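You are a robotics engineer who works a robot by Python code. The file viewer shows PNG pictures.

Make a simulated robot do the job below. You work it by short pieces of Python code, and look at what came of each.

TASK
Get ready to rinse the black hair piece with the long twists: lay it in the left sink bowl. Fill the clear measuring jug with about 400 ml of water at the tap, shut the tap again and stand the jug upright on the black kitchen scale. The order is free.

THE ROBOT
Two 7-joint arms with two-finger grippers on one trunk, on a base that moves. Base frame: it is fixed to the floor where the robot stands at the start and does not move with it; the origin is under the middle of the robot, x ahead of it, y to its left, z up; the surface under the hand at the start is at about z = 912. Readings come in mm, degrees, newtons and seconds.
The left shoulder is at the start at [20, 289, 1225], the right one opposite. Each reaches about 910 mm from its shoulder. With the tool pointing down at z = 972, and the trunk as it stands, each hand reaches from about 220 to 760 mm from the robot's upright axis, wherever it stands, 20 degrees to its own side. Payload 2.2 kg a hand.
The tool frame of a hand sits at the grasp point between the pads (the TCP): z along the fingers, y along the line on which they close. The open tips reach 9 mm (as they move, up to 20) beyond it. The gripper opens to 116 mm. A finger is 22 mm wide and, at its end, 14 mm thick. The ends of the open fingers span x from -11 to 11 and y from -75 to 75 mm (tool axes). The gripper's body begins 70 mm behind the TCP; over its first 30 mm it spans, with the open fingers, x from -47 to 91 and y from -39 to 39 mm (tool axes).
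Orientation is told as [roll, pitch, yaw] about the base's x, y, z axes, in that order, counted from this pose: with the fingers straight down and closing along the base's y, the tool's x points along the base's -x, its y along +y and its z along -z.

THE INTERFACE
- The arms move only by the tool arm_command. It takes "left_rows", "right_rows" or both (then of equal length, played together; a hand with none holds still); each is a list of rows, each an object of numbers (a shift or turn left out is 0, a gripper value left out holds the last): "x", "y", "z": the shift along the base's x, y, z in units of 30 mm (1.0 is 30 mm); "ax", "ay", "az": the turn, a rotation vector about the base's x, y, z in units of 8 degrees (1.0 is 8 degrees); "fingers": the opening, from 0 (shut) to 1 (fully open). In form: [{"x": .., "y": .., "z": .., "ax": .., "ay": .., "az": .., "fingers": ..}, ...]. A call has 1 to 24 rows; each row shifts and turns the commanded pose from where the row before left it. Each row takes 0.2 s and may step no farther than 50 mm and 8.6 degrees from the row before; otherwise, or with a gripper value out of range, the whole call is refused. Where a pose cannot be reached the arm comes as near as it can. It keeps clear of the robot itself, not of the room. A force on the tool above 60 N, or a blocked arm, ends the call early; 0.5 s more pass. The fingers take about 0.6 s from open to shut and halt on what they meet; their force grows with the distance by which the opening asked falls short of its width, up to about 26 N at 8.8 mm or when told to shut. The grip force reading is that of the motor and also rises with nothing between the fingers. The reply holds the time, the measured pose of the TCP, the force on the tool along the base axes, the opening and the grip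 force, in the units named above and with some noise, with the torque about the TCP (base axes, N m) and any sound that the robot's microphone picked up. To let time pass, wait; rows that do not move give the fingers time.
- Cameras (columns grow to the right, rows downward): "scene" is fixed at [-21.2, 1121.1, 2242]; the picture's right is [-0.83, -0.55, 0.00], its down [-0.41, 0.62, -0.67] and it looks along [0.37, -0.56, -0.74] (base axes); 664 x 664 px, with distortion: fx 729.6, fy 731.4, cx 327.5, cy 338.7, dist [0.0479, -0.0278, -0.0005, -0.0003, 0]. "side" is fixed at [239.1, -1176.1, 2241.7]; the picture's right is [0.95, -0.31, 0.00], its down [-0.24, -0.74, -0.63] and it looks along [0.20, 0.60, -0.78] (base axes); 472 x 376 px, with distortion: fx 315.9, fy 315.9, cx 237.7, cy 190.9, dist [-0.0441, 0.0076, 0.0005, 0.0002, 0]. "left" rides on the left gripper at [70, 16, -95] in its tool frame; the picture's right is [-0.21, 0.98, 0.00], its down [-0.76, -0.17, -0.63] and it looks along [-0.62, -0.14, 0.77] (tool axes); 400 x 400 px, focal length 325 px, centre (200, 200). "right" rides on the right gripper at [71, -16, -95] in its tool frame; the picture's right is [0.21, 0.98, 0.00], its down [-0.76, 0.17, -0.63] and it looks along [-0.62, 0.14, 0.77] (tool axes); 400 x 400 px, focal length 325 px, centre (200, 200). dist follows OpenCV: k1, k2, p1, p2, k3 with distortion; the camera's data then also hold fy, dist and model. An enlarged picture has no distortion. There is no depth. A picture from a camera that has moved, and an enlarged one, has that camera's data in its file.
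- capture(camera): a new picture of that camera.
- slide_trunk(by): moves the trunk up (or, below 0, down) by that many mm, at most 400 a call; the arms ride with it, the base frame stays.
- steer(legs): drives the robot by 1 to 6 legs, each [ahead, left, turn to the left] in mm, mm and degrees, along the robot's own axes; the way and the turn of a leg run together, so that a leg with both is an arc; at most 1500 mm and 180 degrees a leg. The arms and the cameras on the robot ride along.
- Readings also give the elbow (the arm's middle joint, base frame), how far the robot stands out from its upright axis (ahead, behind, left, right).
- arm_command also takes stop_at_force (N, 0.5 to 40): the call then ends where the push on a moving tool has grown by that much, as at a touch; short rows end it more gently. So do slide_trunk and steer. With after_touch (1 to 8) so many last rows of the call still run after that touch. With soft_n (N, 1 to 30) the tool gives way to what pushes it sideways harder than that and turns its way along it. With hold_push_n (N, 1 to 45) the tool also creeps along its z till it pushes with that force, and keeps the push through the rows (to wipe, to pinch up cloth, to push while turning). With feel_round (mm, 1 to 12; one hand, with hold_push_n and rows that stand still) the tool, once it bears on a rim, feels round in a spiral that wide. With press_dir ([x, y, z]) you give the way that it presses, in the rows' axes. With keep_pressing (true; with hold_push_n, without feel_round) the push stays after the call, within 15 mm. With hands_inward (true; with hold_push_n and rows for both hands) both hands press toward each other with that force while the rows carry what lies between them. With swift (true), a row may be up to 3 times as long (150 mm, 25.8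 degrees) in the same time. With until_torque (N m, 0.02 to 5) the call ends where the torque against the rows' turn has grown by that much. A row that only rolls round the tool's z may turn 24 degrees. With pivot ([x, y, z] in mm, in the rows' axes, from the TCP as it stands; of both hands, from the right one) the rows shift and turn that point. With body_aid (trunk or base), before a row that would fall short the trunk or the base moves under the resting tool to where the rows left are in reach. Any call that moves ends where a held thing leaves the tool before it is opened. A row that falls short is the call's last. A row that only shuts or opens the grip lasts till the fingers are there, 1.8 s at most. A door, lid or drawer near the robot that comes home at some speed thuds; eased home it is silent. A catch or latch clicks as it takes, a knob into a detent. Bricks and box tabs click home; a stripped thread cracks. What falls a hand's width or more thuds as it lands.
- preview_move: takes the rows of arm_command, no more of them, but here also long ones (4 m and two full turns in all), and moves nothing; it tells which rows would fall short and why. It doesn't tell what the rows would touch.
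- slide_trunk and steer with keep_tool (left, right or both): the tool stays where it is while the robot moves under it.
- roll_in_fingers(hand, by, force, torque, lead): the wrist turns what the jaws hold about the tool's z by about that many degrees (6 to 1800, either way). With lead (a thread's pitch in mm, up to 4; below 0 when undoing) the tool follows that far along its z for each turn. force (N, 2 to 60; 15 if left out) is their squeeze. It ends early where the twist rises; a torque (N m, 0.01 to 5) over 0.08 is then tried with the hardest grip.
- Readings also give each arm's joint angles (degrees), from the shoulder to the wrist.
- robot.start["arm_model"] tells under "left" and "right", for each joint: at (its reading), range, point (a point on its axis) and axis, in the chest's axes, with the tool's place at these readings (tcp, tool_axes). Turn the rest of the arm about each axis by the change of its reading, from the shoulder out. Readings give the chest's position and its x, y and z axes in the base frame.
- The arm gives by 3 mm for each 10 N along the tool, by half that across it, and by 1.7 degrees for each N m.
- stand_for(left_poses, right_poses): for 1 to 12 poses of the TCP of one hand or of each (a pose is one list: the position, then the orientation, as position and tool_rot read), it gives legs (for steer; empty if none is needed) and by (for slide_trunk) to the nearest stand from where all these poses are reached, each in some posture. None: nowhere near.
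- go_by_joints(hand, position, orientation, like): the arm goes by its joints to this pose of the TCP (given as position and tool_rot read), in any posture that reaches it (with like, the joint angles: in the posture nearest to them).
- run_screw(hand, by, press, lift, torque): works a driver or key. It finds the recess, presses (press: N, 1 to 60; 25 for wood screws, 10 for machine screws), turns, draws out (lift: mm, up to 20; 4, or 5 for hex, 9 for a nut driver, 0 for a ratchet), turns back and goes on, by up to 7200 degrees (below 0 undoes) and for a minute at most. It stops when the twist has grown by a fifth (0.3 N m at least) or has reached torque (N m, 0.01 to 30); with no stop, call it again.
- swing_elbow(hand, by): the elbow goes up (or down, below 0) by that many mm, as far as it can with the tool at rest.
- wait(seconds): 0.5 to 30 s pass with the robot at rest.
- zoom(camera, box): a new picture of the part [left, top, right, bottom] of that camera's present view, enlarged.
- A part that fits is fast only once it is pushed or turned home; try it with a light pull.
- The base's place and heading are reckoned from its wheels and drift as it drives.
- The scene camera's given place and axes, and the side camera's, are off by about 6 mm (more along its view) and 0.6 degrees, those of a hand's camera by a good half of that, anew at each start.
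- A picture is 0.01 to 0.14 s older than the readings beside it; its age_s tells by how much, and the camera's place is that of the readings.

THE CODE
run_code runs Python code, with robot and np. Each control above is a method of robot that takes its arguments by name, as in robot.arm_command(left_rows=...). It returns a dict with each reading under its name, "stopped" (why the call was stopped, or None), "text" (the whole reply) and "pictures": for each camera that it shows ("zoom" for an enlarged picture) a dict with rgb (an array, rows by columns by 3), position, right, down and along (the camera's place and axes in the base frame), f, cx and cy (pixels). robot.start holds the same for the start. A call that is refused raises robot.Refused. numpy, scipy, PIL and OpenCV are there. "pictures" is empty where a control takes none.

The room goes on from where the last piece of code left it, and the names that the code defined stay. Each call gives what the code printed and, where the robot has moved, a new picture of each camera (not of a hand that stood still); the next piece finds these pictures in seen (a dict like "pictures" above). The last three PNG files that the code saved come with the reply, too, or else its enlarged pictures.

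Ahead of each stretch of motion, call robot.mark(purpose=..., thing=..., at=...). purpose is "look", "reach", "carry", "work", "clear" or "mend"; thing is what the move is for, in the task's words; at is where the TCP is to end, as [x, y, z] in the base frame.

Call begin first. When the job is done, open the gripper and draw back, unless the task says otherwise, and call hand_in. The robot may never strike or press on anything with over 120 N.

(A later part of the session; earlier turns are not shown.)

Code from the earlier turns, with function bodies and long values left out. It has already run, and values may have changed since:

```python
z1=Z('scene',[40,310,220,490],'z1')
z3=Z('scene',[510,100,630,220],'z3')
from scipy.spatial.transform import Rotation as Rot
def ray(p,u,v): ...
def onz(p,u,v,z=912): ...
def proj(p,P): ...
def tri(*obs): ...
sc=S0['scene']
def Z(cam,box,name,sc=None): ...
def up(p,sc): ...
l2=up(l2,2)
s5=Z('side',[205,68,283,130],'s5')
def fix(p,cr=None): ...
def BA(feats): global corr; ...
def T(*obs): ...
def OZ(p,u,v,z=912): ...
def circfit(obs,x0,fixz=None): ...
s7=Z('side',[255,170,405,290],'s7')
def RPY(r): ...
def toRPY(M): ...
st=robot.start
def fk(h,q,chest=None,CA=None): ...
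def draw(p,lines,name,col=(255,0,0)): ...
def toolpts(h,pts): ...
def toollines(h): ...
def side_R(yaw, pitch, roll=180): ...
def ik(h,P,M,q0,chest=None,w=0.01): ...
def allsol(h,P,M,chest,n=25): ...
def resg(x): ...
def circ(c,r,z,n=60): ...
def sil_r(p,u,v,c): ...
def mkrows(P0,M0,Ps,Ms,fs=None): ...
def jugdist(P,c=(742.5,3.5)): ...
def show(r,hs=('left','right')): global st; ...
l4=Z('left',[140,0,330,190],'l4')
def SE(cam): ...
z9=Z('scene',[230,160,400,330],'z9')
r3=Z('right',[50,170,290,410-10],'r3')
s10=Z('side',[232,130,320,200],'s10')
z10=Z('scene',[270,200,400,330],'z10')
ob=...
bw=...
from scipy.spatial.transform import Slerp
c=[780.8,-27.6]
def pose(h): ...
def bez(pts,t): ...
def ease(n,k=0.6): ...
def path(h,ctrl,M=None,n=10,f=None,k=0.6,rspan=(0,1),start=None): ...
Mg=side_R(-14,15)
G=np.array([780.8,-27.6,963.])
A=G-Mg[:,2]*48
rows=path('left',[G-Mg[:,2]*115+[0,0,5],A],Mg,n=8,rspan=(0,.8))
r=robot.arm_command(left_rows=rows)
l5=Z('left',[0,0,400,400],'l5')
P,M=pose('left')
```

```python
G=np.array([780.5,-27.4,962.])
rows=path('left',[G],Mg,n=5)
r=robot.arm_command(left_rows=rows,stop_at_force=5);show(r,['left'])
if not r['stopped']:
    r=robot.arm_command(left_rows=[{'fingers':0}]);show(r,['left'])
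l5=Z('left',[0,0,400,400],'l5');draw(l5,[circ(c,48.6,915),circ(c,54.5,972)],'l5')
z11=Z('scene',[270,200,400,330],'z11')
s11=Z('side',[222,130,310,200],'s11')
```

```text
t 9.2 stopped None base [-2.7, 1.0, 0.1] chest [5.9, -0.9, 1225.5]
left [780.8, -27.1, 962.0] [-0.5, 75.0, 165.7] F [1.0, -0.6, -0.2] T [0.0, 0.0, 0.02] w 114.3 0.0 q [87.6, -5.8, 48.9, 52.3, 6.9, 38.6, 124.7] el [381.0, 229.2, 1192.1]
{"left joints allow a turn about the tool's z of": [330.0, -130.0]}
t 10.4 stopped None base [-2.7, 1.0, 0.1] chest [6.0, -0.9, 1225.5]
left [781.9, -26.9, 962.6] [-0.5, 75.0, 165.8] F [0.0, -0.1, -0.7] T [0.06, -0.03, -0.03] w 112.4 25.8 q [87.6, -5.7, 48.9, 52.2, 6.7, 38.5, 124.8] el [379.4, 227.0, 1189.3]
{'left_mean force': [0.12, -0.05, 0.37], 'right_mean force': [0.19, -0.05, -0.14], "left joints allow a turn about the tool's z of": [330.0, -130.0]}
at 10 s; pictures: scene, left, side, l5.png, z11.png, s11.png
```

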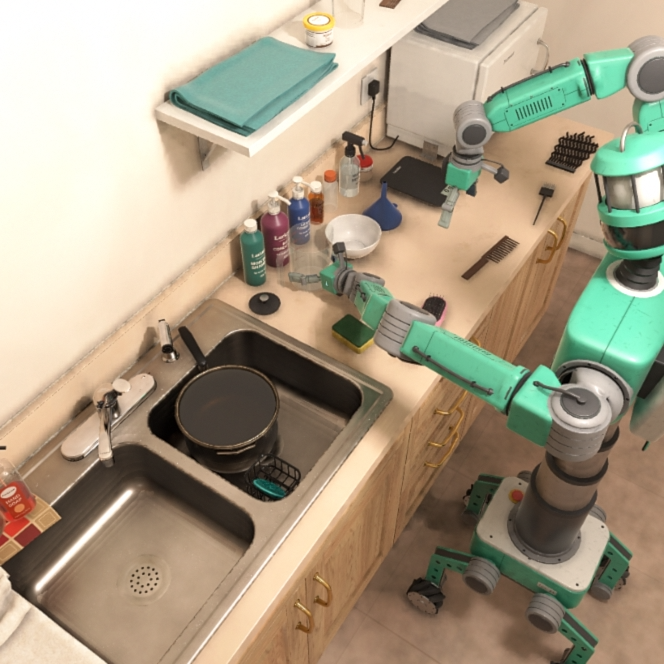

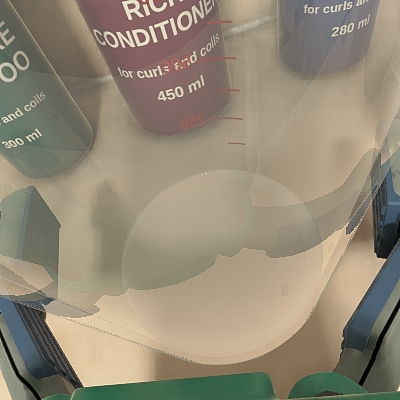

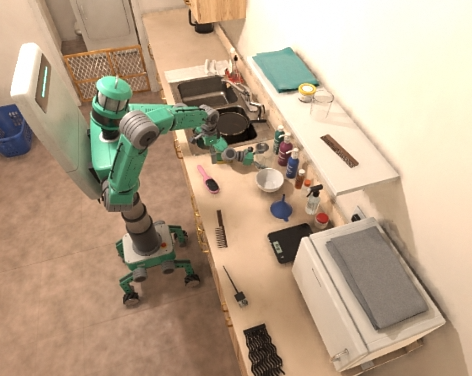

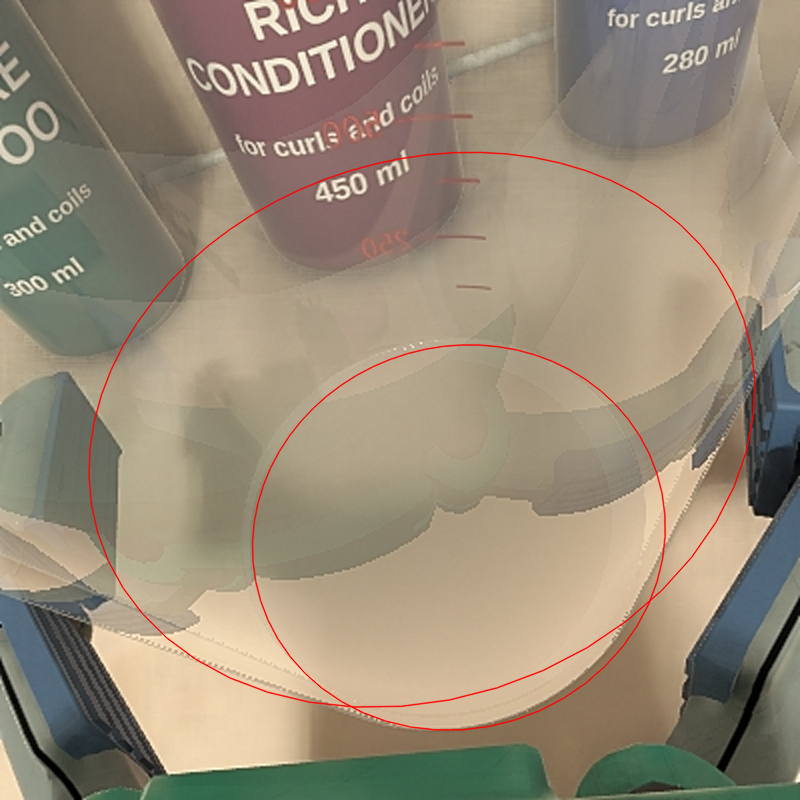

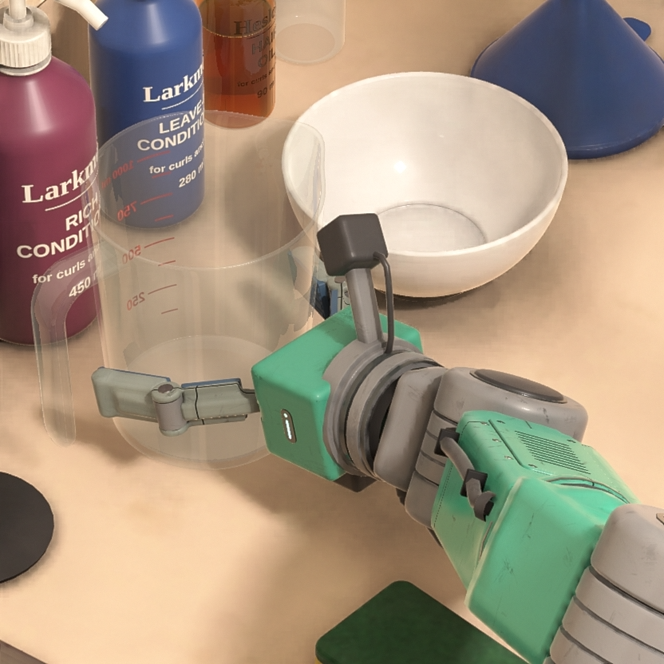

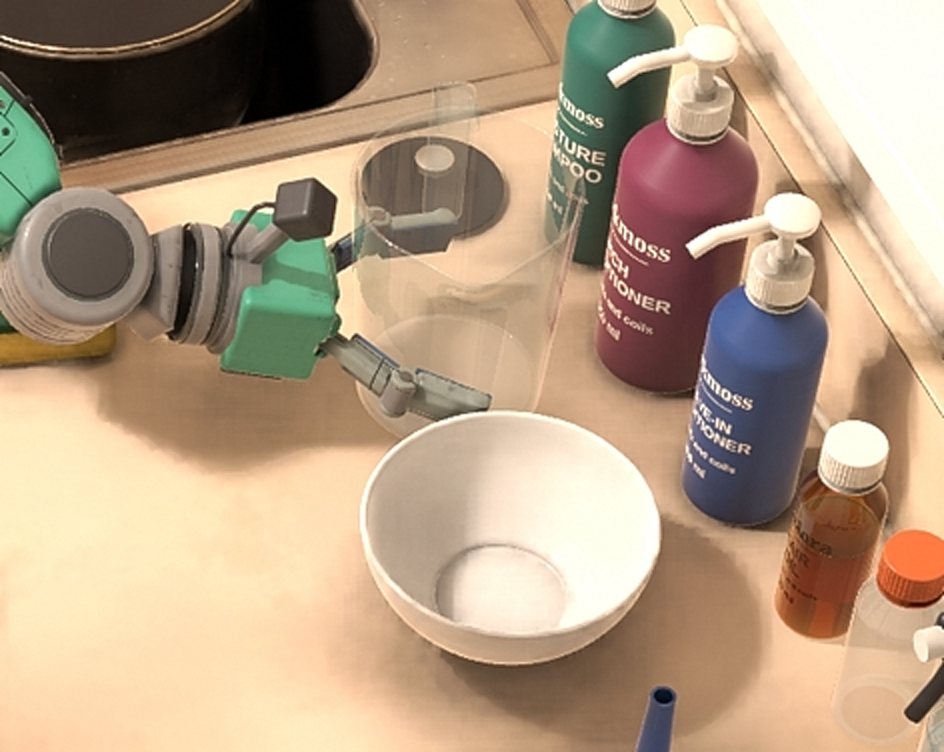

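```python
pot=[(sc,*q) for q in [(175,408),(227,365),(280,405),(228,450)]]+[(s5,*q) for q in [(320,538),(525,660),(200,560),(450,567)]]+[(l2,*q) for q in [(243,70),(460,282),(300,220),(640,240)]]
print('pot',circfit(pot,[700,400,105,960]))
print('pot handle',T((z1,522,65),(s5,738,640),(l2,342,512)))
Gj,Mj=pose('left')
C=np.array([610,260,1075.])
rows=path('left',[Gj+[-5,2,70],Gj+[-70,40,113],C],side_R(-8,15),n=14)
print(robot.preview_move(left_rows=rows)['text'])
robot.mark(purpose='carry',thing='clear measuring jug',at=C.tolist())
r=robot.arm_command(left_rows=rows);show(r,['left'])
l6=Z('left',[0,0,400,400],'l6')
```

```text
pot (array([717.5, 412. , 120. , 898.3]), array([-2.4,  0.2,  1.1,  0.8,  0.3,  0.8, -2. ,  3. , -0.5, -0.5, -1.2,  0.5]))
pot handle (array([929.6, 313. , 944.3]), [1.0, 0.7, 1.3])
every row is in reach
t 14.4 stopped None base [-2.7, 1.0, 0.1] chest [6.0, 1.7, 1224.8]
left [607.7, 256.6, 1074.9] [1.0, 75.2, 172.6] F [-0.1, 0.0, -2.0] T [-0.02, 0.01, 0.01] w 112.4 25.1 q [117.9, 42.4, 37.5, 121.5, -4.1, 58.0, 125.9] el [280.9, 519.5, 1335.9]
{"left joints allow a turn about the tool's z of": [160.0, -120.0]}
at 14 s; pictures: scene, left, side, l6.png
```

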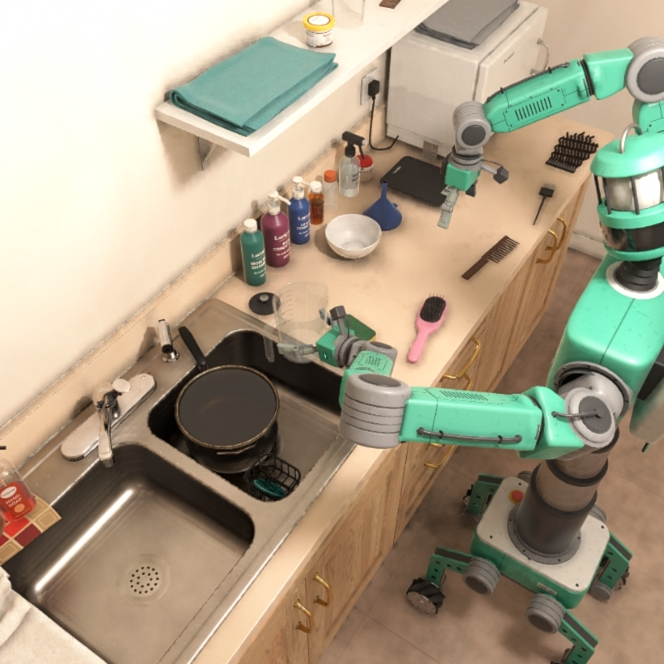

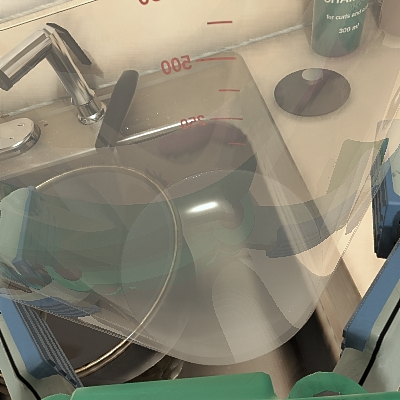

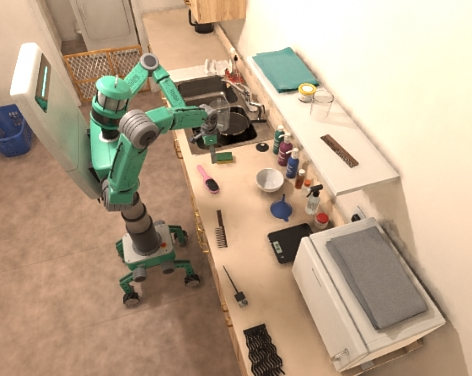

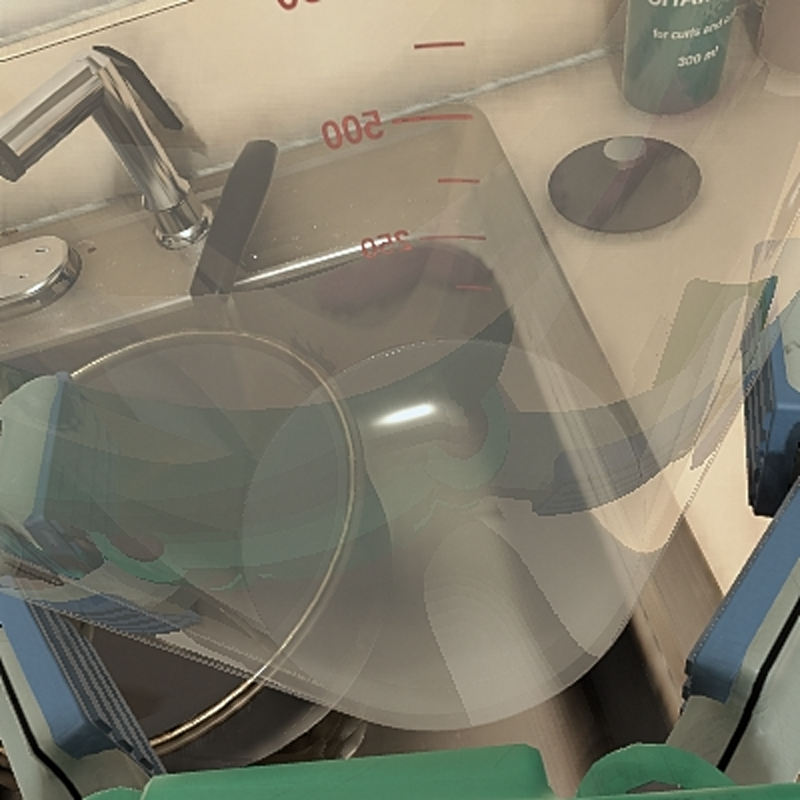

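```python
s12=Z('side',[228,314,306,376],'s12')
z12=Z('scene',[535,115,610,190],'z12')
print('band side',[OZ(s12,*q,920) for q in [(180,190),(440,105),(455,150),(195,235)]])
```

```text
band side [array([ 371.8, -847.9,  920. ]), array([ 465.3, -849.8,  920. ]), array([ 464.8, -865.1,  920. ]), array([ 371.9, -863. ,  920. ])]
at 14 s; pictures: s12.png, z12.png
```

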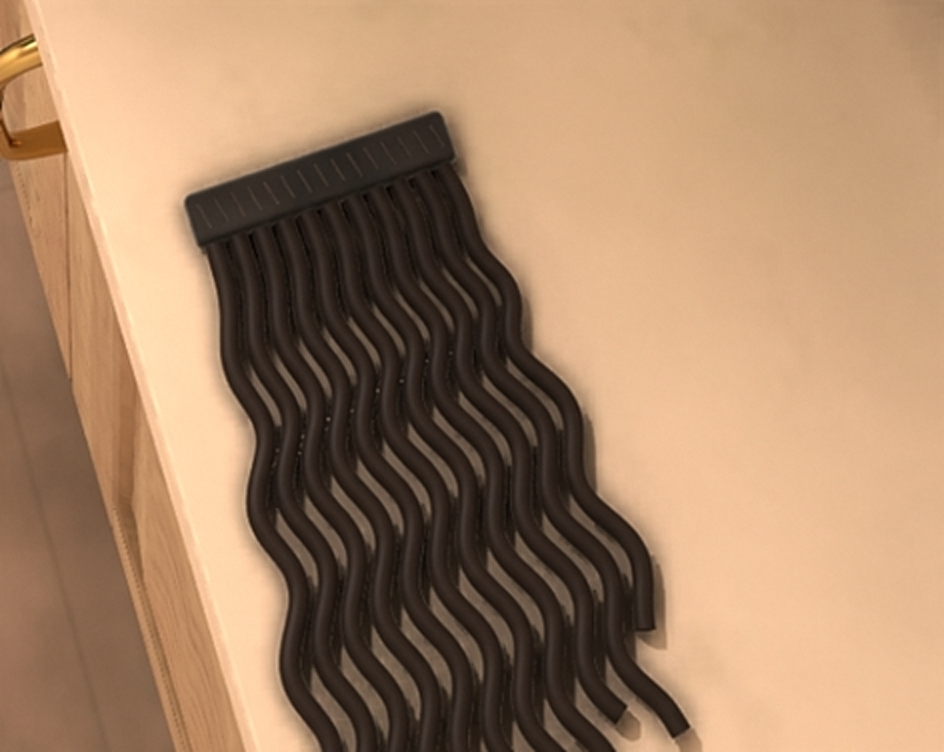

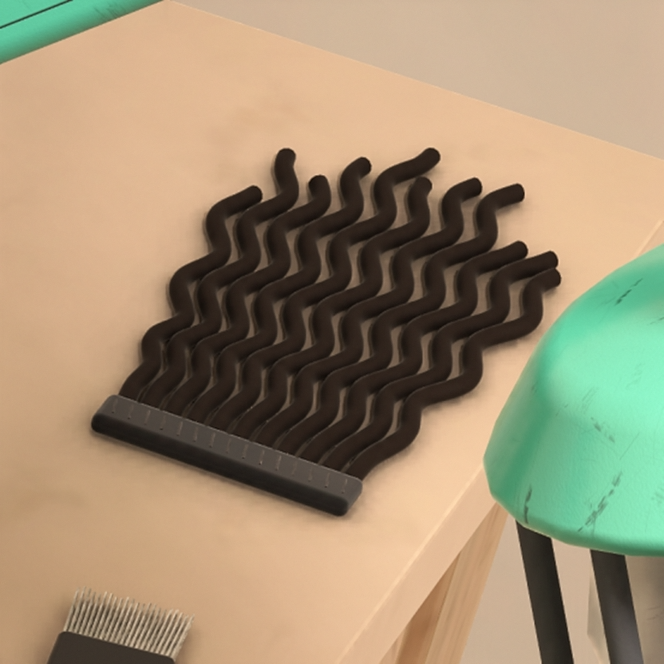

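```python
H=np.array([419,-858,928.5])
robot.mark(purpose='reach',thing='black hair piece with the long twists',at=H.tolist())
r=robot.steer(legs=[[0,-200,0]]);show(r)
P,M=pose('right')
Mh=RPY([0,0,-91])
rows=path('right',[P+[-10,-250,-20],H+[0,0,200],H+[0,0,85]],Mh,n=18,k=0.5,rspan=(0,.95))
pv=robot.preview_move(right_rows=rows)['text'];print(pv)
if not r['stopped'] and pv.startswith('every'):
    r=robot.arm_command(right_rows=rows);show(r)
r4=Z('right',[0,0,400,400],'r4')
```

```text
t 16.2 stopped None base [-3.0, -197.4, -0.1] chest [2.1, -196.3, 1226.2]
left [607.5, 61.7, 1073.8] [2.0, 75.3, 173.8] F [1.0, 0.1, -1.4] T [-0.08, -0.01, -0.03] w 112.4 25.2 q [117.9, 43.0, 37.4, 121.5, -4.6, 57.7, 126.1] el [275.6, 323.0, 1334.0]
right [452.7, -328.6, 1220.5] [-0.4, 0.0, 0.1] F [0.2, 0.6, 0.4] T [-0.01, 0.01, 0.0] w 114.4 0.0 q [158.4, 3.1, 28.6, 99.4, -14.5, -63.4, 32.5] el [179.9, -492.3, 1553.8]
every row is in reach
t 21.0 stopped None base [-3.0, -197.9, -0.1] chest [3.3, -202.2, 1225.0]
left [606.9, 56.4, 1074.2] [0.6, 75.1, 172.4] F [0.4, 0.2, -0.6] T [-0.01, 0.0, 0.0] w 112.4 25.6 q [117.9, 42.9, 37.4, 121.5, -4.5, 57.8, 125.9] el [277.5, 321.9, 1335.6]
right [416.2, -864.0, 1014.8] [0.2, -0.1, -90.9] F [0.9, 0.1, 0.3] T [0.0, 0.01, 0.0] w 114.4 0.0 q [146.0, 36.5, -27.5, 89.4, -14.6, -43.8, 58.0] el [200.8, -717.9, 1448.2]
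{"right joints allow a turn about the tool's z of": [160.0, -260.0]}
at 21 s; pictures: scene, right, left, side, r4.png
```

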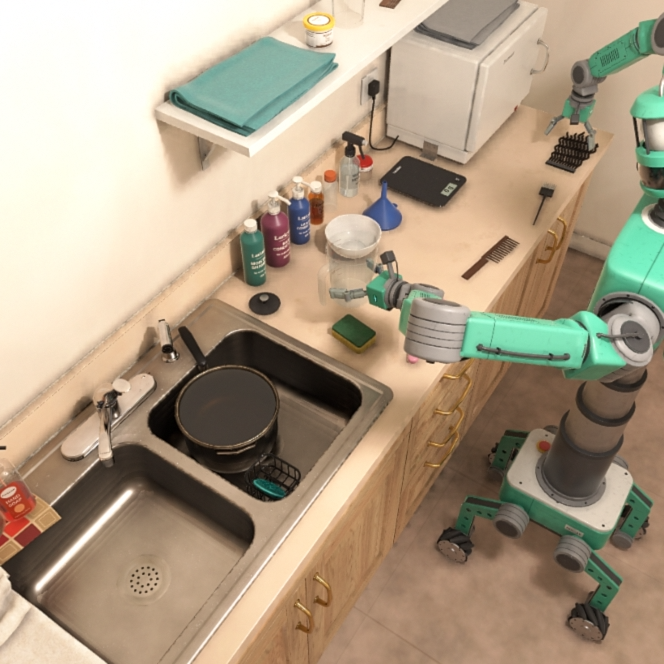

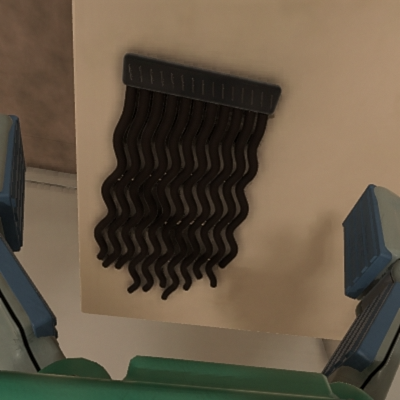

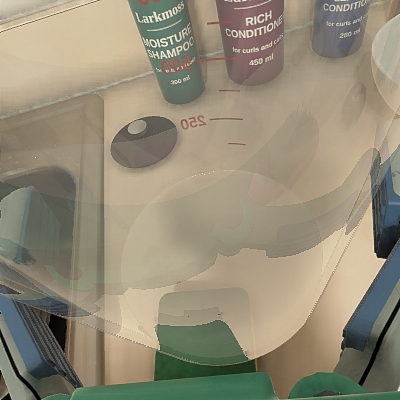

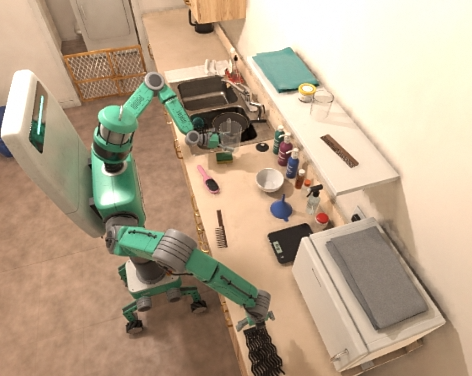

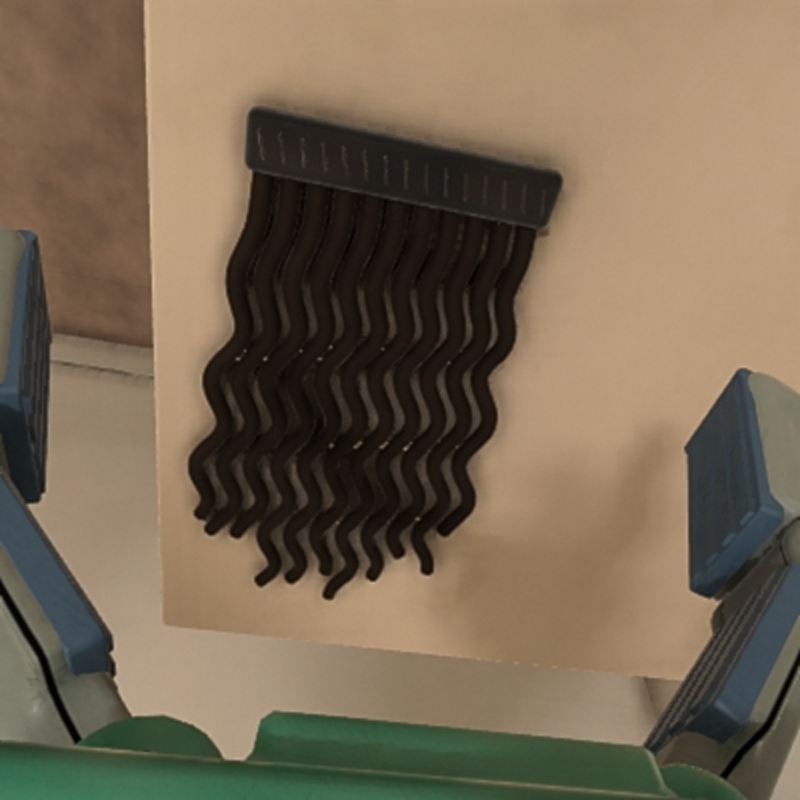

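```python
for z in (920,923):
    B=np.array([OZ(r4,*q,z) for q in [(249,107),(563,174),(549,231),(245,169)]]);print(B,B.mean(0))
print('tips',[OZ(r4,*q,917) for q in [(198,517),(260,583),(329,597),(428,572),(447,532)]])
print('counter corner',OZ(r4,163,623),OZ(z3,573,190))
z13=Z('scene',[525,85,625,185],'z13');draw(z13,toollines('right'),'z13')
z14=Z('scene',[370,125,480,235],'z14')
```

```text
[[ 373.  -852.2  920. ]
 [ 463.6 -852.6  920. ]
 [ 465.6 -870.3  920. ]
 [ 372.8 -869.5  920. ]] [ 418.8 -861.2  920. ]
[[ 373.5 -851.3  923. ]
 [ 462.6 -851.7  923. ]
 [ 464.6 -869.1  923. ]
 [ 373.3 -868.3  923. ]] [ 418.5 -860.1  923. ]
tips [array([  360.1, -1030.7,   917. ]), array([  390.3, -1074.7,   917. ]), array([  425.1, -1080. ,   917. ]), array([  469.3, -1050.2,   917. ]), array([  471. , -1019.3,   917. ])]
counter corner [  341.2 -1128.4   912. ] [  343.  -1123.7   912. ]
at 21 s; pictures: z13.png, z14.png
```

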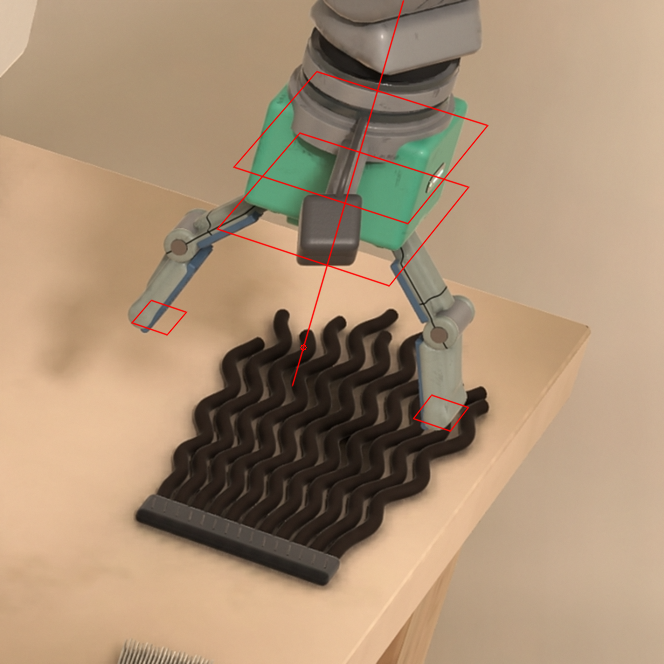

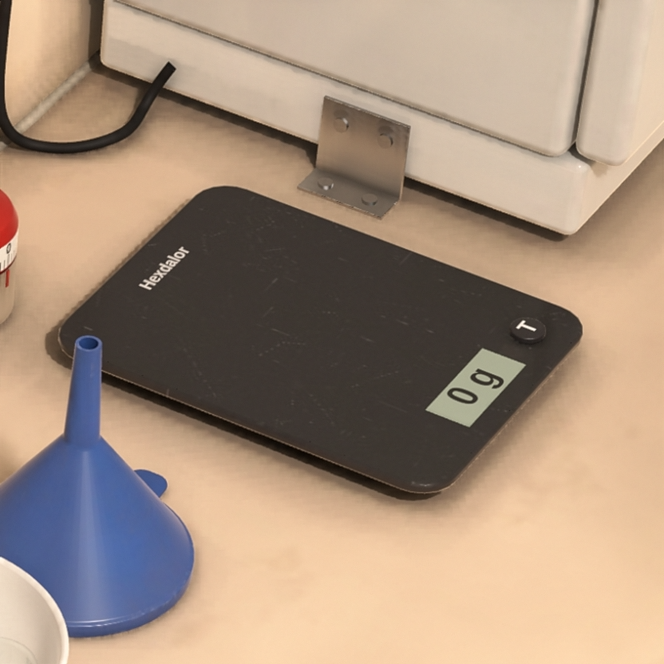

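```python
print('scale display',T((z14,427,408),(s7,141,441)),T((z14,525,365),(s7,143,517)),T((z14,527,327),(s7,168,539)))
print('funnel tip',T((z14,88,343),(s7,179,155)))
H=np.array([418.3,-861.5,928.])
Mh=RPY([0,0,-90.4])
rows=path('right',[H+[0,0,40],H],Mh,n=7,k=0.8)
robot.mark(purpose='reach',thing='black hair piece with the long twists',at=H.tolist())
r=robot.arm_command(right_rows=rows);show(r,['right'])
r=robot.arm_command(right_rows=[{'fingers':0}]);show(r,['right'])
r5=Z('right',[0,0,400,400],'r5')
z13=Z('scene',[525,95,625,195],'z13')
```

```text
scale display (array([ 658.8, -522.2,  930.6]), [0.5, 0.5]) (array([ 635.5, -581.5,  929. ]), [0.6, 0.6]) (array([ 645.9, -605.3,  932.4]), [0.3, 0.3])
funnel tip (array([ 754. , -347.5, 1036.7]), [0.3, 0.3])
t 22.8 stopped None base [-3.0, -197.9, -0.1] chest [3.6, -202.3, 1224.8]
right [420.5, -860.4, 928.3] [0.1, 0.2, -90.5] F [-0.5, -0.3, -0.3] T [0.02, 0.04, -0.05] w 114.4 0.0 q [134.5, 40.7, -21.8, 87.5, -15.3, -35.9, 58.5] el [232.7, -733.2, 1390.3]
{"right joints allow a turn about the tool's z of": [160.0, -260.0]}
t 24.6 stopped None base [-3.0, -197.9, -0.1] chest [3.0, -201.8, 1224.9]
right [419.8, -860.1, 928.8] [0.1, 0.2, -90.6] F [-0.4, -0.8, 2.4] T [0.01, 0.01, 0.0] w 82.7 24.6 q [134.5, 40.7, -21.8, 87.4, -15.2, -36.1, 58.4] el [232.7, -733.2, 1390.3]
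{'left_mean force': [-0.09, 0.07, -1.4], 'right_mean force': [-0.69, -0.19, 1.52], "right joints allow a turn about the tool's z of": [160.0, -260.0]}
at 25 s; pictures: scene, right, side, r5.png, z13.png
```

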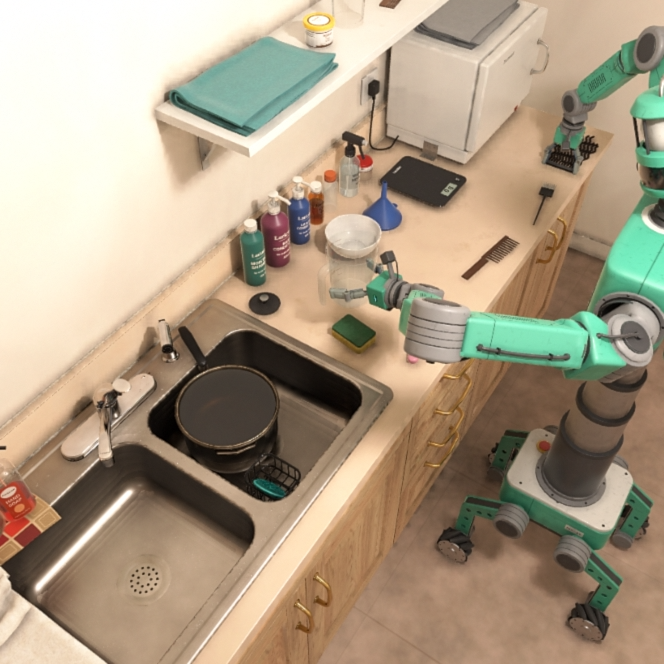

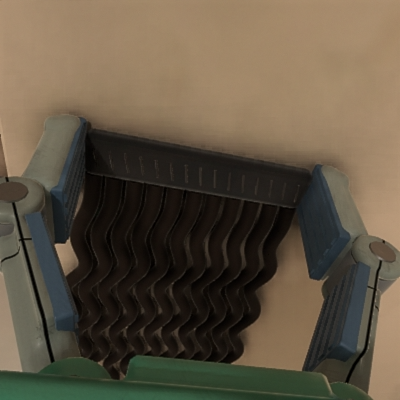

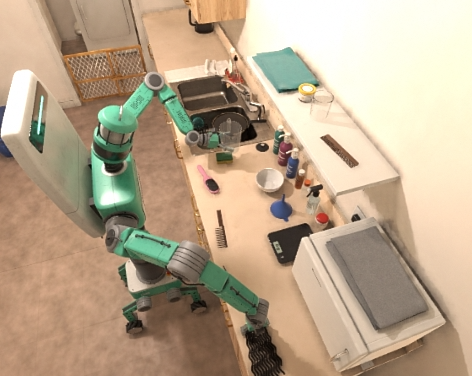

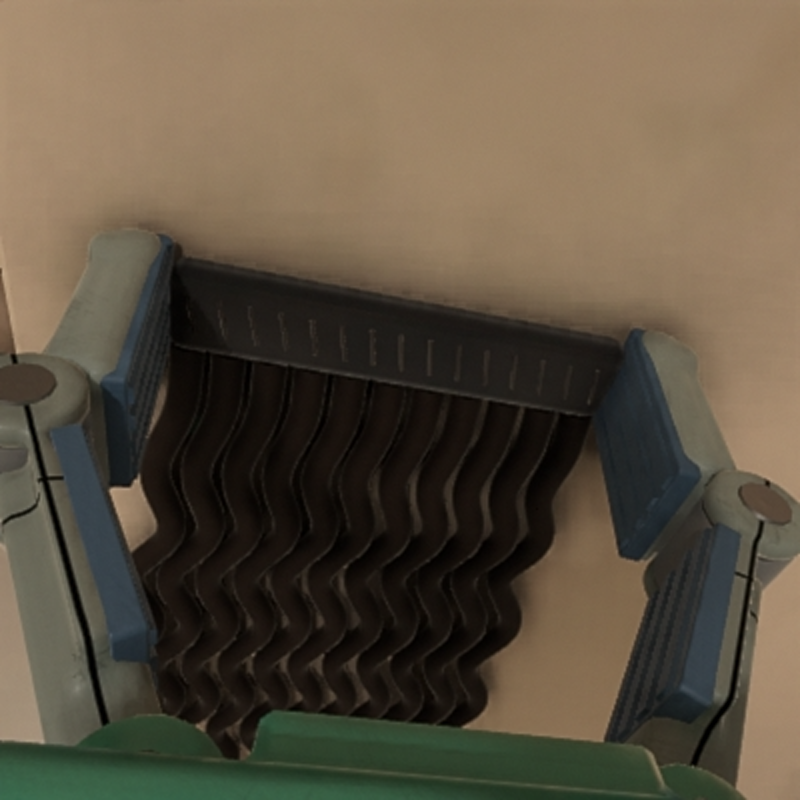

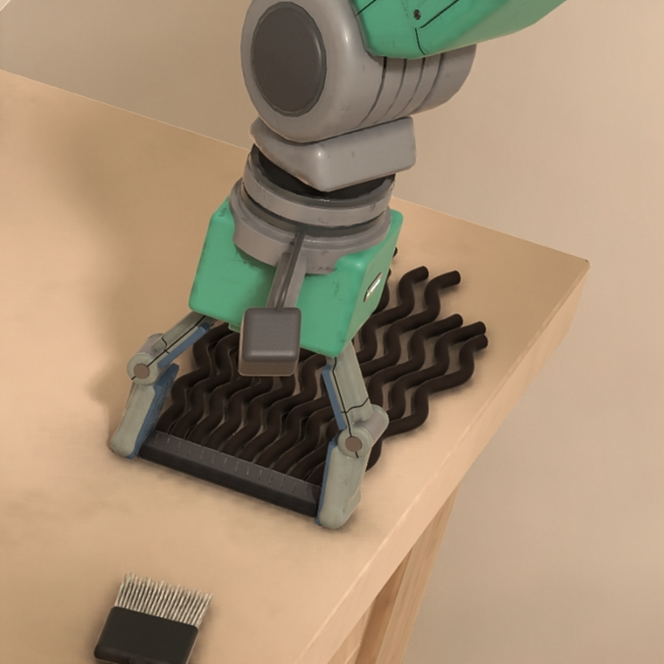

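```python
P,M=pose('right')
robot.mark(purpose='carry',thing='black hair piece with the long twists',at=(P+[0,0,90]).tolist())
r=robot.arm_command(right_rows=path('right',[P+[0,0,90]],None,n=6,k=0.8));show(r,['right'])
z13=Z('scene',[525,85,625,185],'z13')
s13=Z('side',[200,270,330,376],'s13')
```

```text
t 26.1 stopped None base [-3.0, -197.8, -0.1] chest [3.4, -202.2, 1224.9]
right [419.0, -860.3, 1017.3] [0.2, 0.3, -90.6] F [-0.5, -0.9, 0.1] T [0.01, 0.01, 0.01] w 82.7 24.7 q [146.0, 36.0, -27.4, 89.3, -13.9, -44.4, 57.5] el [202.2, -715.6, 1444.2]
{"right joints allow a turn about the tool's z of": [160.0, -260.0]}
at 27 s; pictures: scene, right, side, z13.png, s13.png
```

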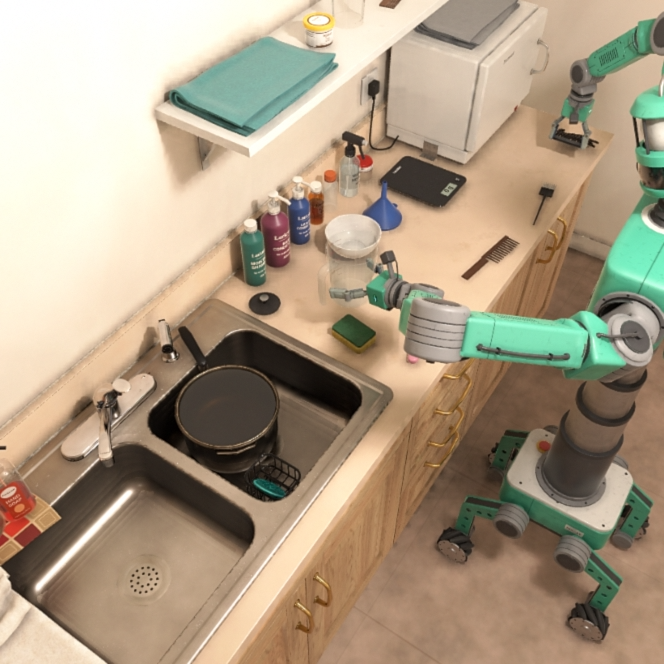

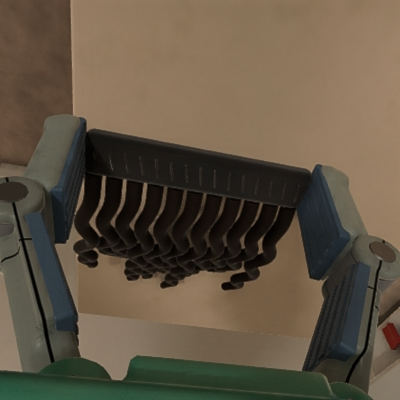

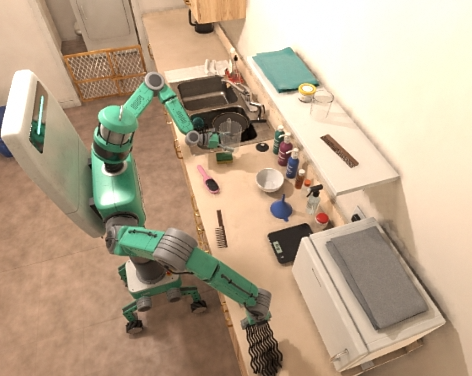

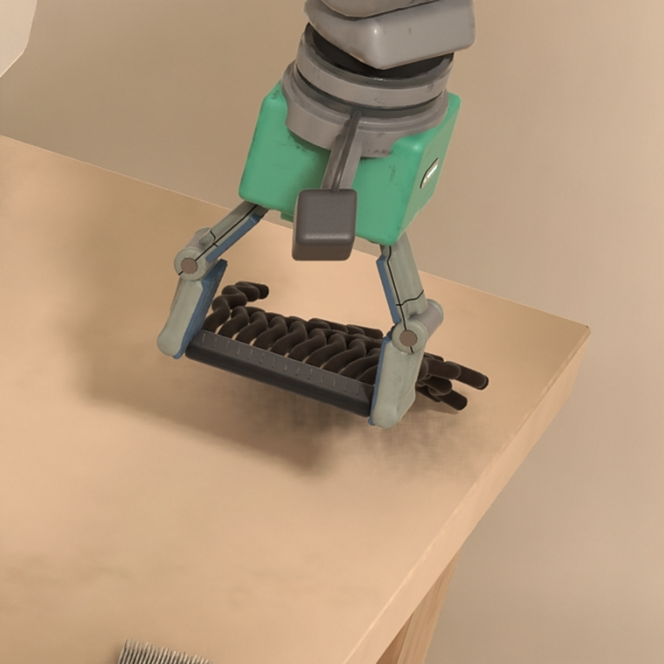

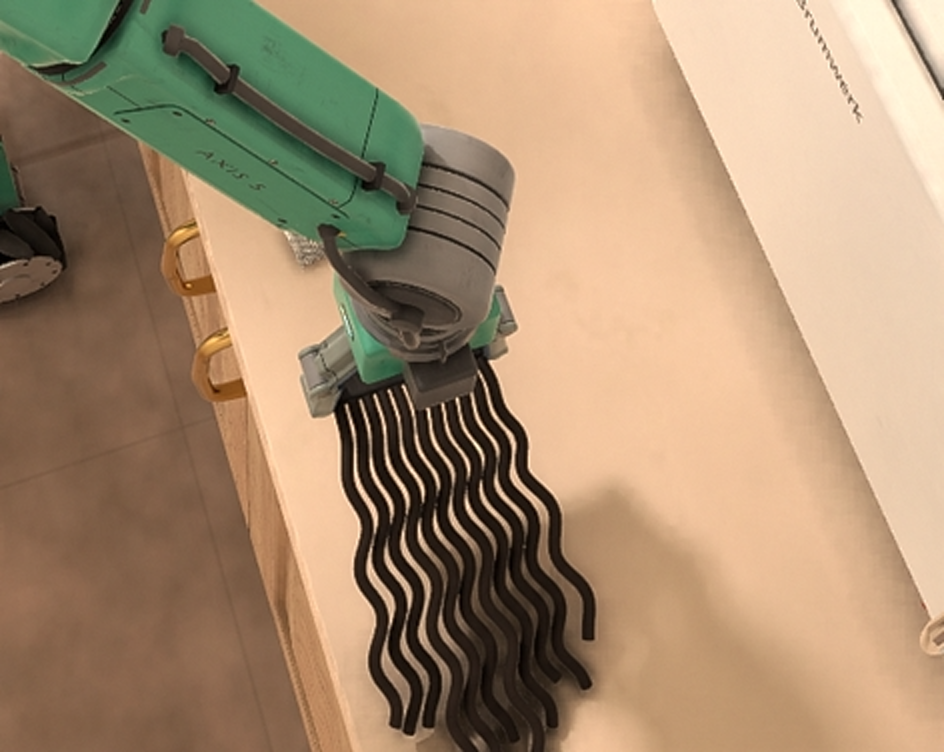

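```python
P,M=pose('right')
C2=np.array([470,-330,1215.])
rows=path('right',[P+[0,10,190],[425,-760,1235],C2],RPY([0,0,10]),n=22,k=0.6,rspan=(.15,1))
pv=robot.preview_move(right_rows=rows)['text'];print(pv,max(30*np.linalg.norm([a['x'],a['y'],a['z']]) for a in rows),max(8*np.linalg.norm([a['ax'],a['ay'],a['az']]) for a in rows))
robot.mark(purpose='carry',thing='black hair piece with the long twists',at=[590,735,760])
r=robot.arm_command(right_rows=rows);show(r,['right'])
z13=Z('scene',[400,100,560,260],'z13')
s13=Z('side',[170,130,290,250],'s13')
```

```text
every row is in reach 45.33885070786739 6.980313846040155
t 32.7 stopped None base [-3.0, -197.9, -0.1] chest [4.3, -198.8, 1225.1]
right [472.8, -330.6, 1212.5] [0.0, 0.1, 9.9] F [-0.5, -0.7, -0.5] T [-0.01, 0.04, -0.03] w 82.7 24.9 q [155.1, 3.5, 28.9, 96.4, -16.3, -63.6, 22.7] el [197.4, -496.3, 1545.7]
{"right joints allow a turn about the tool's z of": [110.0, -230.0]}
at 33 s; pictures: scene, right, side, z13.png, s13.png
```

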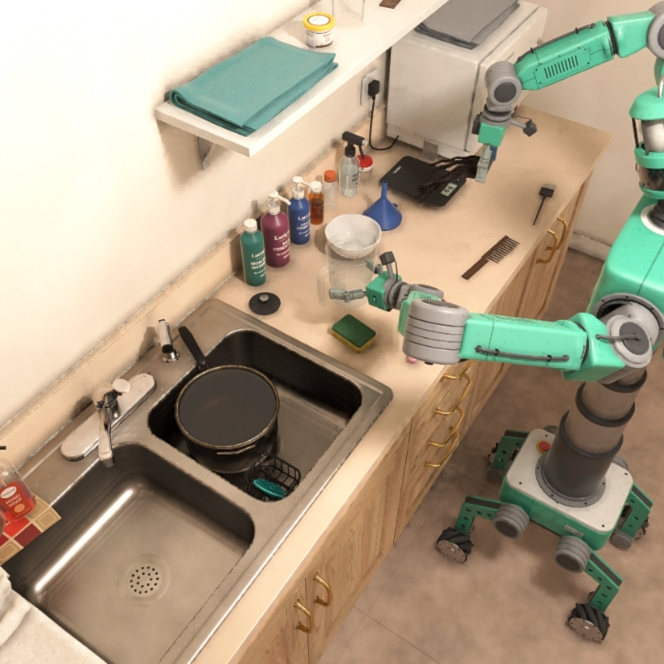

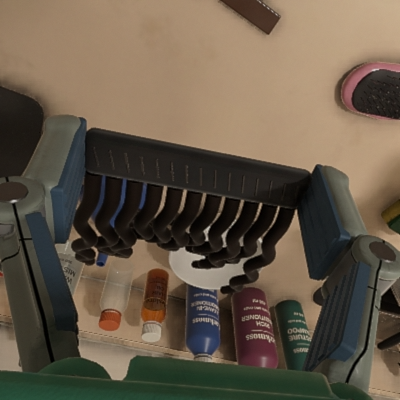

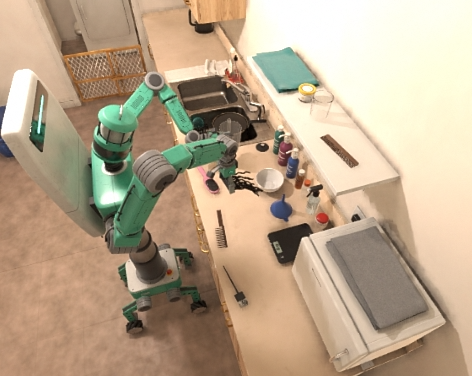

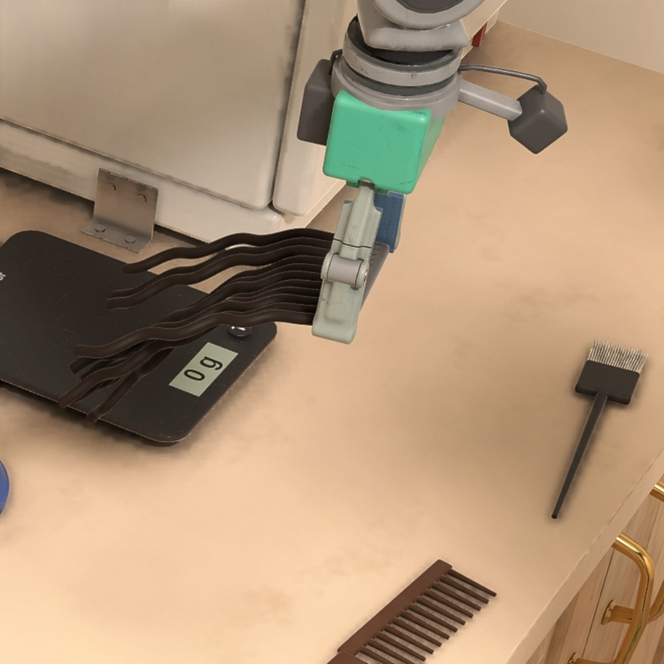

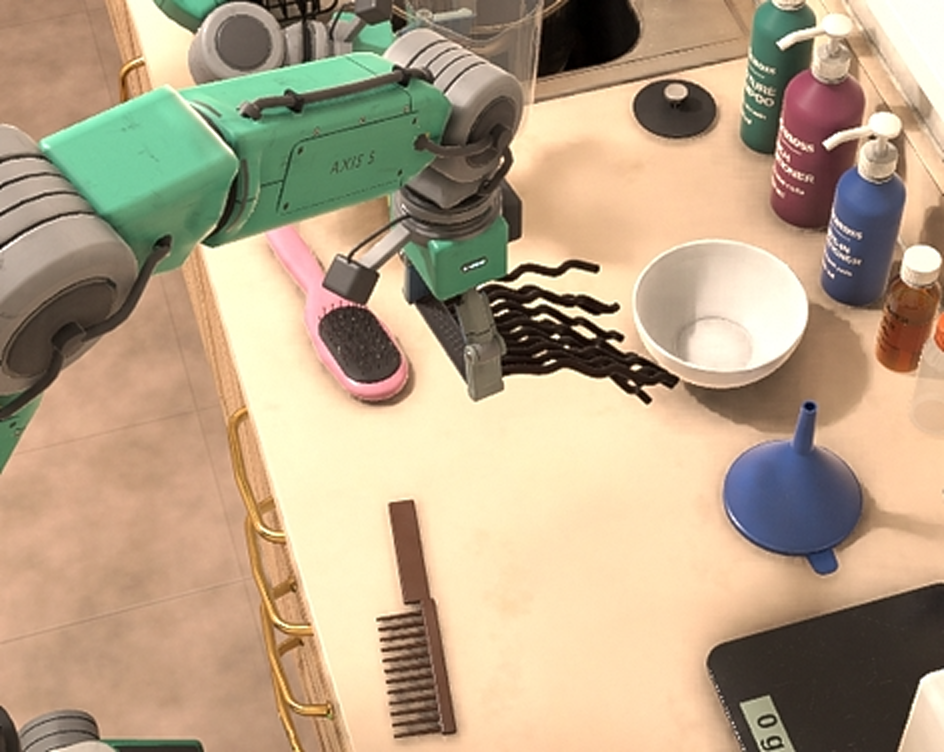

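```python
print('tip',T((z13,77,352),(s13,597,268)),T((z13,62,405),(s13,675,381)))
r=robot.steer(legs=[[12,900,0]]);show(r)
z15=Z('scene',[0,340,324,664],'z15');draw(z15,toollines('left')+toollines('right'),'z15')
s15=Z('side',[160,30,290,140],'s15');draw(s15,toollines('left')+toollines('right'),'s15')
l7=Z('left',[0,0,400,400],'l7')
```

```text
tip (array([ 608.7, -251. , 1144.9]), [0.7, 0.7]) (array([ 648.3, -309.3, 1057.1]), [7.7, 7.7])
t 39.9 stopped None base [7.4, 710.5, 0.1] chest [12.3, 712.1, 1225.0]
left [615.5, 965.0, 1075.4] [0.4, 75.2, 172.0] F [0.0, -0.6, -1.8] T [-0.03, 0.0, 0.03] w 112.4 24.9 q [118.0, 42.4, 37.5, 121.6, -4.1, 58.1, 125.8] el [289.2, 1230.8, 1338.8]
right [480.9, 577.8, 1213.1] [-0.1, -0.1, 9.9] F [0.6, -0.2, -1.0] T [-0.02, 0.03, 0.01] w 82.7 24.2 q [155.2, 3.6, 28.7, 96.6, -16.4, -63.5, 22.7] el [204.0, 415.2, 1543.0]
at 40 s; pictures: scene, right, left, side, z15.png, s15.png, l7.png
```

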